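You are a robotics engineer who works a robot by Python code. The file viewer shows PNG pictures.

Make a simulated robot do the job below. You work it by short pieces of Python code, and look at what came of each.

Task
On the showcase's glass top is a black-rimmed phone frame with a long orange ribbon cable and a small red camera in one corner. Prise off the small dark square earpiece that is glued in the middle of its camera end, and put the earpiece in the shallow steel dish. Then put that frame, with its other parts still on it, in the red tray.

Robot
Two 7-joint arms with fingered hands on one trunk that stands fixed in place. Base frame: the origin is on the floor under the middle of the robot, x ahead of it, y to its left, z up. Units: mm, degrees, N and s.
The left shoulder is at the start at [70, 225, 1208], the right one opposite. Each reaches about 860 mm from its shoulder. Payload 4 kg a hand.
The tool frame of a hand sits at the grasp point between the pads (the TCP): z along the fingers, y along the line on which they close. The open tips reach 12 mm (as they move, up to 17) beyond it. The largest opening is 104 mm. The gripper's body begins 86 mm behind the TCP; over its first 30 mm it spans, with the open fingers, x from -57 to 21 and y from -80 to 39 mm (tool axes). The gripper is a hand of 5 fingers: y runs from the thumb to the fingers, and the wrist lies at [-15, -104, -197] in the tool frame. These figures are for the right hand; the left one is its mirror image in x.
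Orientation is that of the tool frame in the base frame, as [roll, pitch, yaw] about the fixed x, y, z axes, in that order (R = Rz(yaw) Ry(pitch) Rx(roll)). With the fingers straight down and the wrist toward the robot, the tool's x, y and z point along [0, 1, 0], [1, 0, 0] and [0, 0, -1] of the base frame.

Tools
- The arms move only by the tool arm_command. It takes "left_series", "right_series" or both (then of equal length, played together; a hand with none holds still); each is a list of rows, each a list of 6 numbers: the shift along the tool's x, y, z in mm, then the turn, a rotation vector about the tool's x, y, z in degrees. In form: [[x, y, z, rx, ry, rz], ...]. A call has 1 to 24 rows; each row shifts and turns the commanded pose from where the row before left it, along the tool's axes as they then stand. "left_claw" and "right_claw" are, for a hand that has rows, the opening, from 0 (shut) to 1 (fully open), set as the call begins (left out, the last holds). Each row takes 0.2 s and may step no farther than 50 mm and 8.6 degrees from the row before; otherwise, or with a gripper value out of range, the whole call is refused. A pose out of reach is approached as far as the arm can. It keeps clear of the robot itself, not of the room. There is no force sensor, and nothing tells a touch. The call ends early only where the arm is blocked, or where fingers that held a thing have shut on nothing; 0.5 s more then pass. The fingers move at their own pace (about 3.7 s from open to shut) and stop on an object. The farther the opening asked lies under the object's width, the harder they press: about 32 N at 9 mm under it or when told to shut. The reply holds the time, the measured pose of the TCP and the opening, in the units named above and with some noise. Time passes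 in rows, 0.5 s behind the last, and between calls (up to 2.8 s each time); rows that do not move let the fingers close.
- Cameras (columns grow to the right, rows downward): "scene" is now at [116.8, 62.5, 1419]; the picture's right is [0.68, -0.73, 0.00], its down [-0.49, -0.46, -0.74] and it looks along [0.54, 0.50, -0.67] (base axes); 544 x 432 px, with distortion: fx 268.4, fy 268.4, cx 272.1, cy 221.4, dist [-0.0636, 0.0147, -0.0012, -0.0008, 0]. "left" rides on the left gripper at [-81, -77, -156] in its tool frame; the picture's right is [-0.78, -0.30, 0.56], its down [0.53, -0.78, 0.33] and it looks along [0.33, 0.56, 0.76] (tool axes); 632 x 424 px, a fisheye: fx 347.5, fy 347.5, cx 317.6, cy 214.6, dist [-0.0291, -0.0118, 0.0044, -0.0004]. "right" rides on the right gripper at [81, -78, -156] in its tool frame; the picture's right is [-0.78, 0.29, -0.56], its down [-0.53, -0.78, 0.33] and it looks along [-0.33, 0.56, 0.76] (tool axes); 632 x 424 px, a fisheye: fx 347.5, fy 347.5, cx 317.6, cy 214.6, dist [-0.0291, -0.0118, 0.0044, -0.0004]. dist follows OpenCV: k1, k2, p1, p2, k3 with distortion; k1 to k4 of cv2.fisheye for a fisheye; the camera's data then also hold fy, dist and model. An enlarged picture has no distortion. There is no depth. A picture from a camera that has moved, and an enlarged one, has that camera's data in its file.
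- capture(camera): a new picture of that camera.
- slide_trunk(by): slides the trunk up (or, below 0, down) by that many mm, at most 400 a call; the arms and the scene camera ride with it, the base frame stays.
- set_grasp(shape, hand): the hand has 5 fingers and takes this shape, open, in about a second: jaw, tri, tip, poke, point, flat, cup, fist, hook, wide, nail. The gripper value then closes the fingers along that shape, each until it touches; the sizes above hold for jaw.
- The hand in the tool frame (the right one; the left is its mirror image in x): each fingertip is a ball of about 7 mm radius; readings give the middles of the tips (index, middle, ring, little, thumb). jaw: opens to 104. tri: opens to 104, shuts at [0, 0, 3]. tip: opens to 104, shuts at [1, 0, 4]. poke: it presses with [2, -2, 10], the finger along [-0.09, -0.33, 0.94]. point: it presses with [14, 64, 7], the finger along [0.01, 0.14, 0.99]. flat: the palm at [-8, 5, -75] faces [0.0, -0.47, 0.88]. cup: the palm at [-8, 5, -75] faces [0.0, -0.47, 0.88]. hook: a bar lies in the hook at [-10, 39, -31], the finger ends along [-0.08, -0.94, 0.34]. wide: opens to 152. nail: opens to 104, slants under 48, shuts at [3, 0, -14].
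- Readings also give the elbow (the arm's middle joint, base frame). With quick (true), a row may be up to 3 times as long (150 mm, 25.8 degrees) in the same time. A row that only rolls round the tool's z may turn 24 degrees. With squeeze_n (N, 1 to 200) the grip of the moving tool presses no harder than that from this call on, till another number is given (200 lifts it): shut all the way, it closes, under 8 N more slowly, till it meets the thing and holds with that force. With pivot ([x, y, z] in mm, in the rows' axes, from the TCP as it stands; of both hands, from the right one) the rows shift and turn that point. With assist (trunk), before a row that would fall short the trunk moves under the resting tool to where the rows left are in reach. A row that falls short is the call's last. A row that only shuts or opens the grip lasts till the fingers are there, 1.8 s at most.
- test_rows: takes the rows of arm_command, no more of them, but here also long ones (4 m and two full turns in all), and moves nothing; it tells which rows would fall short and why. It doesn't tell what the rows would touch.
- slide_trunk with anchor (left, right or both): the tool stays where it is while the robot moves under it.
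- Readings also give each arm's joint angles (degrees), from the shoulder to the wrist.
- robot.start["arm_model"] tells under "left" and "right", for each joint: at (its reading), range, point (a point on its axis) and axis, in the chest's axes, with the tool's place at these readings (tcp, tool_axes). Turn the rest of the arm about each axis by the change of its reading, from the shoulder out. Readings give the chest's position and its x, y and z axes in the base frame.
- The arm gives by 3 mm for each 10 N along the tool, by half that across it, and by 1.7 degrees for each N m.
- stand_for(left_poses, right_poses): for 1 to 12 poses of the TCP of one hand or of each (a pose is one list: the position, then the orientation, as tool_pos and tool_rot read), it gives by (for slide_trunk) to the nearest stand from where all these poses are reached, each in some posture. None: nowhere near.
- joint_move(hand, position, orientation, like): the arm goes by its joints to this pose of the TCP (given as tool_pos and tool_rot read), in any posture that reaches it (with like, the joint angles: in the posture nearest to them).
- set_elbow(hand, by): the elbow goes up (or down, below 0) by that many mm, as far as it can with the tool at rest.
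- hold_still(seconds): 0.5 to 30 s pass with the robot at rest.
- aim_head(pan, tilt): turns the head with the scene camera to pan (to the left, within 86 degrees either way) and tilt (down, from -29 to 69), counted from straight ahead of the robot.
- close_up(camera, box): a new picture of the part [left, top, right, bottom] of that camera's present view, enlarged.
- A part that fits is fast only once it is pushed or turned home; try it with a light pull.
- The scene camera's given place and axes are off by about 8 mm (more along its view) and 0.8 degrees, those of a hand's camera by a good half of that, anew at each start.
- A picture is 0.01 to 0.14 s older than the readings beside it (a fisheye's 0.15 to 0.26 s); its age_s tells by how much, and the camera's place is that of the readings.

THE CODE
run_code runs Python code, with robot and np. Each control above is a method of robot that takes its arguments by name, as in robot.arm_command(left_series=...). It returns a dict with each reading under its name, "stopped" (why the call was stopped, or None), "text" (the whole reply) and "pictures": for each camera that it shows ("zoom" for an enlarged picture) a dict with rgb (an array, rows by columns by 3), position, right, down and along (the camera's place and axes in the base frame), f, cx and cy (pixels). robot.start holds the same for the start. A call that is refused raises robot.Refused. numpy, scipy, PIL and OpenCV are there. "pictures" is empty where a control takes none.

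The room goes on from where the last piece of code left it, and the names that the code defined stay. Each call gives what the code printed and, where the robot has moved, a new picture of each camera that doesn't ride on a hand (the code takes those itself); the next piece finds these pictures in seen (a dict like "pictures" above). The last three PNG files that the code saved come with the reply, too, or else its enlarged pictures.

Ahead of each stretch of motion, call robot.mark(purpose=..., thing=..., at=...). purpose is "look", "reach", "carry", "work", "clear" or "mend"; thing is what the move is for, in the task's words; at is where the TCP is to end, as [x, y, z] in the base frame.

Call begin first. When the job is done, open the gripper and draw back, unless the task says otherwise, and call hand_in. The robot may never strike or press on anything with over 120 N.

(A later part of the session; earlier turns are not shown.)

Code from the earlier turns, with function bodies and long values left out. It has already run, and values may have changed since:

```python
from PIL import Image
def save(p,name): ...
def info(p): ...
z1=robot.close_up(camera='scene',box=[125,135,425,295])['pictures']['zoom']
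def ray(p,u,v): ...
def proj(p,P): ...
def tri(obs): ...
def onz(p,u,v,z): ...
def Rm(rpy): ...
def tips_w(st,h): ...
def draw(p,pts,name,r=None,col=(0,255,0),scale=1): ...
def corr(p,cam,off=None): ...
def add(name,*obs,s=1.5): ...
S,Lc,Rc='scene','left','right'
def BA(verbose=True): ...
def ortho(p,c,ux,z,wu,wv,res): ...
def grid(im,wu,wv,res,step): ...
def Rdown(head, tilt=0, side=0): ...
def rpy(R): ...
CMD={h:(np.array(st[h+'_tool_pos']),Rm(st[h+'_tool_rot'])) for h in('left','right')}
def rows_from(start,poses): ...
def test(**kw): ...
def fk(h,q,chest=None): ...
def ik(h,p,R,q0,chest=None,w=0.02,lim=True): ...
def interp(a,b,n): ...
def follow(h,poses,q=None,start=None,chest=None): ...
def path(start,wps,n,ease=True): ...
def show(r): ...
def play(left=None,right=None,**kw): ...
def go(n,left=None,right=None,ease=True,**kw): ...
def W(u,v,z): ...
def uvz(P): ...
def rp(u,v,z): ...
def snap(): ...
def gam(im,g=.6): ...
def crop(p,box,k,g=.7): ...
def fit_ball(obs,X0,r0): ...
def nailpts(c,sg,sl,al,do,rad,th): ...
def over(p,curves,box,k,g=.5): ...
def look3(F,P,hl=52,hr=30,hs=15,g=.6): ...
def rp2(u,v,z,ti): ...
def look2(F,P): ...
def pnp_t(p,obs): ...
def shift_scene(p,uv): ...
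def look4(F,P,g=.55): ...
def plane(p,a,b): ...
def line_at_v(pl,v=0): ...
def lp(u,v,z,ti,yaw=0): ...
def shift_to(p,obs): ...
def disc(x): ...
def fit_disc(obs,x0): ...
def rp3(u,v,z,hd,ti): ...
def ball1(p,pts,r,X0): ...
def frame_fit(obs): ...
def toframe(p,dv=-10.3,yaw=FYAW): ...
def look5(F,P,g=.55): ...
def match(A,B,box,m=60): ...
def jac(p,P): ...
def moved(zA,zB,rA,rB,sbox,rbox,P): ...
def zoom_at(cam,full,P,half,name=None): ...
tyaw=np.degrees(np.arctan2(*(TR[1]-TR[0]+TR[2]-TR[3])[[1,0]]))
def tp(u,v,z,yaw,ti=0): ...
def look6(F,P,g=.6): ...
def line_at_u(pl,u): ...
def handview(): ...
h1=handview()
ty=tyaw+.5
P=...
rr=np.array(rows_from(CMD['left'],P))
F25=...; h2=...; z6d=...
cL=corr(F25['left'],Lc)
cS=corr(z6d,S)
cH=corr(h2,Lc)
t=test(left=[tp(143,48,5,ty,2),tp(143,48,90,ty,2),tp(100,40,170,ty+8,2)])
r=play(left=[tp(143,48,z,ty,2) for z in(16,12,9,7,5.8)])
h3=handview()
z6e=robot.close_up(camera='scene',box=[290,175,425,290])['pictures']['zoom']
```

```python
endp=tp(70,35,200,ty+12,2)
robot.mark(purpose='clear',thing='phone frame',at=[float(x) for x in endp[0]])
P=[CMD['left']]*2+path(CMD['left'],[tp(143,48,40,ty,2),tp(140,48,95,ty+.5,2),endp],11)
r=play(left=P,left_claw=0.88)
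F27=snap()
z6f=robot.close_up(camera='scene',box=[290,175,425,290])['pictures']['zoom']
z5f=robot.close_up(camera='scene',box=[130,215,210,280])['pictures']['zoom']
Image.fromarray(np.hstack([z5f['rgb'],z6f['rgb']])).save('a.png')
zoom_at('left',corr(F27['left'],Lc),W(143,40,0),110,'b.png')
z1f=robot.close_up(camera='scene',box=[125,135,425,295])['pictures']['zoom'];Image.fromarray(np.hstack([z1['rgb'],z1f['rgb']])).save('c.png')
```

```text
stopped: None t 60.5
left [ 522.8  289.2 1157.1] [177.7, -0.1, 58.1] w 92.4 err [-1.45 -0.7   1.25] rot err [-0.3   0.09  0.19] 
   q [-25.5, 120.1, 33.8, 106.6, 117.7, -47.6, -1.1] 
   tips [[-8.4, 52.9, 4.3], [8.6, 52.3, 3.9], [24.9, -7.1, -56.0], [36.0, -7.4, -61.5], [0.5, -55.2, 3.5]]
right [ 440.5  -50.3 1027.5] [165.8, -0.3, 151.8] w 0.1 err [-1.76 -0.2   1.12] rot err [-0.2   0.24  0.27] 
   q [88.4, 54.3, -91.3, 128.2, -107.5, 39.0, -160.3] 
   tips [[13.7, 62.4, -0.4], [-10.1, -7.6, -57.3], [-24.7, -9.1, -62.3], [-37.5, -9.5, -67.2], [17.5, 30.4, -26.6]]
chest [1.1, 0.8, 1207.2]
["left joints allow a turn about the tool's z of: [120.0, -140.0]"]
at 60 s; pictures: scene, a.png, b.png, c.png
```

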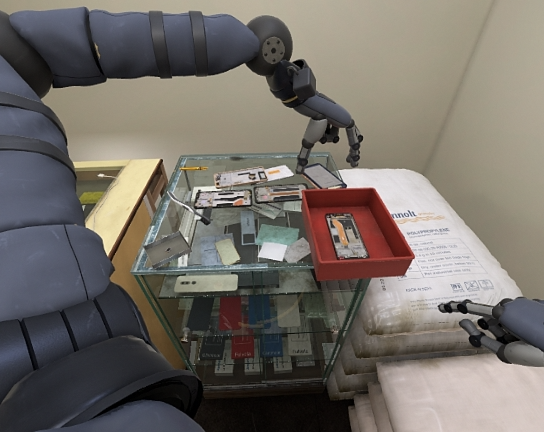

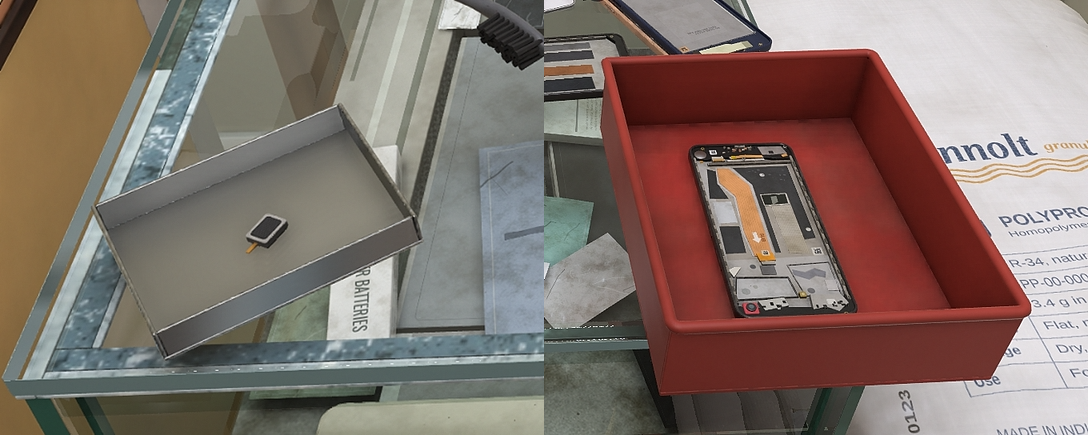

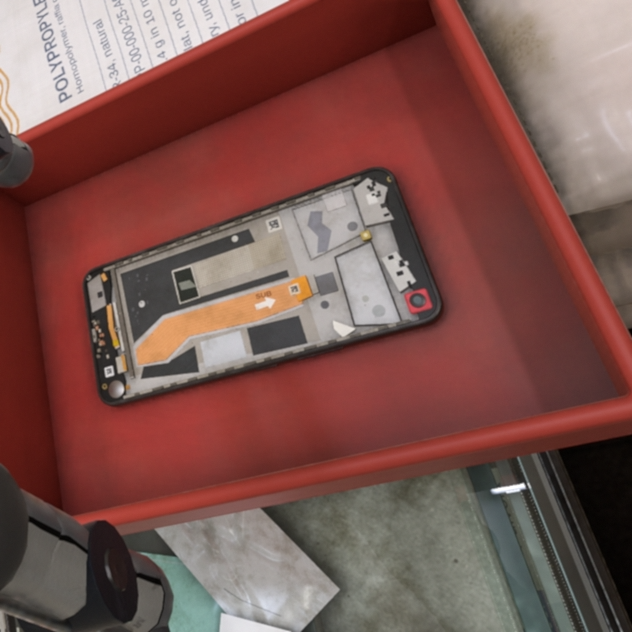

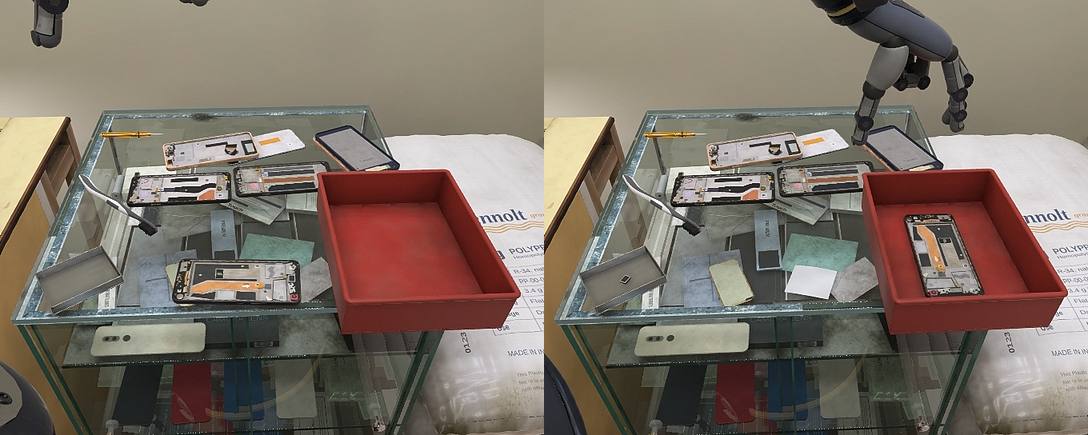

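Request:
hand_in()

```text
Handed in.
```

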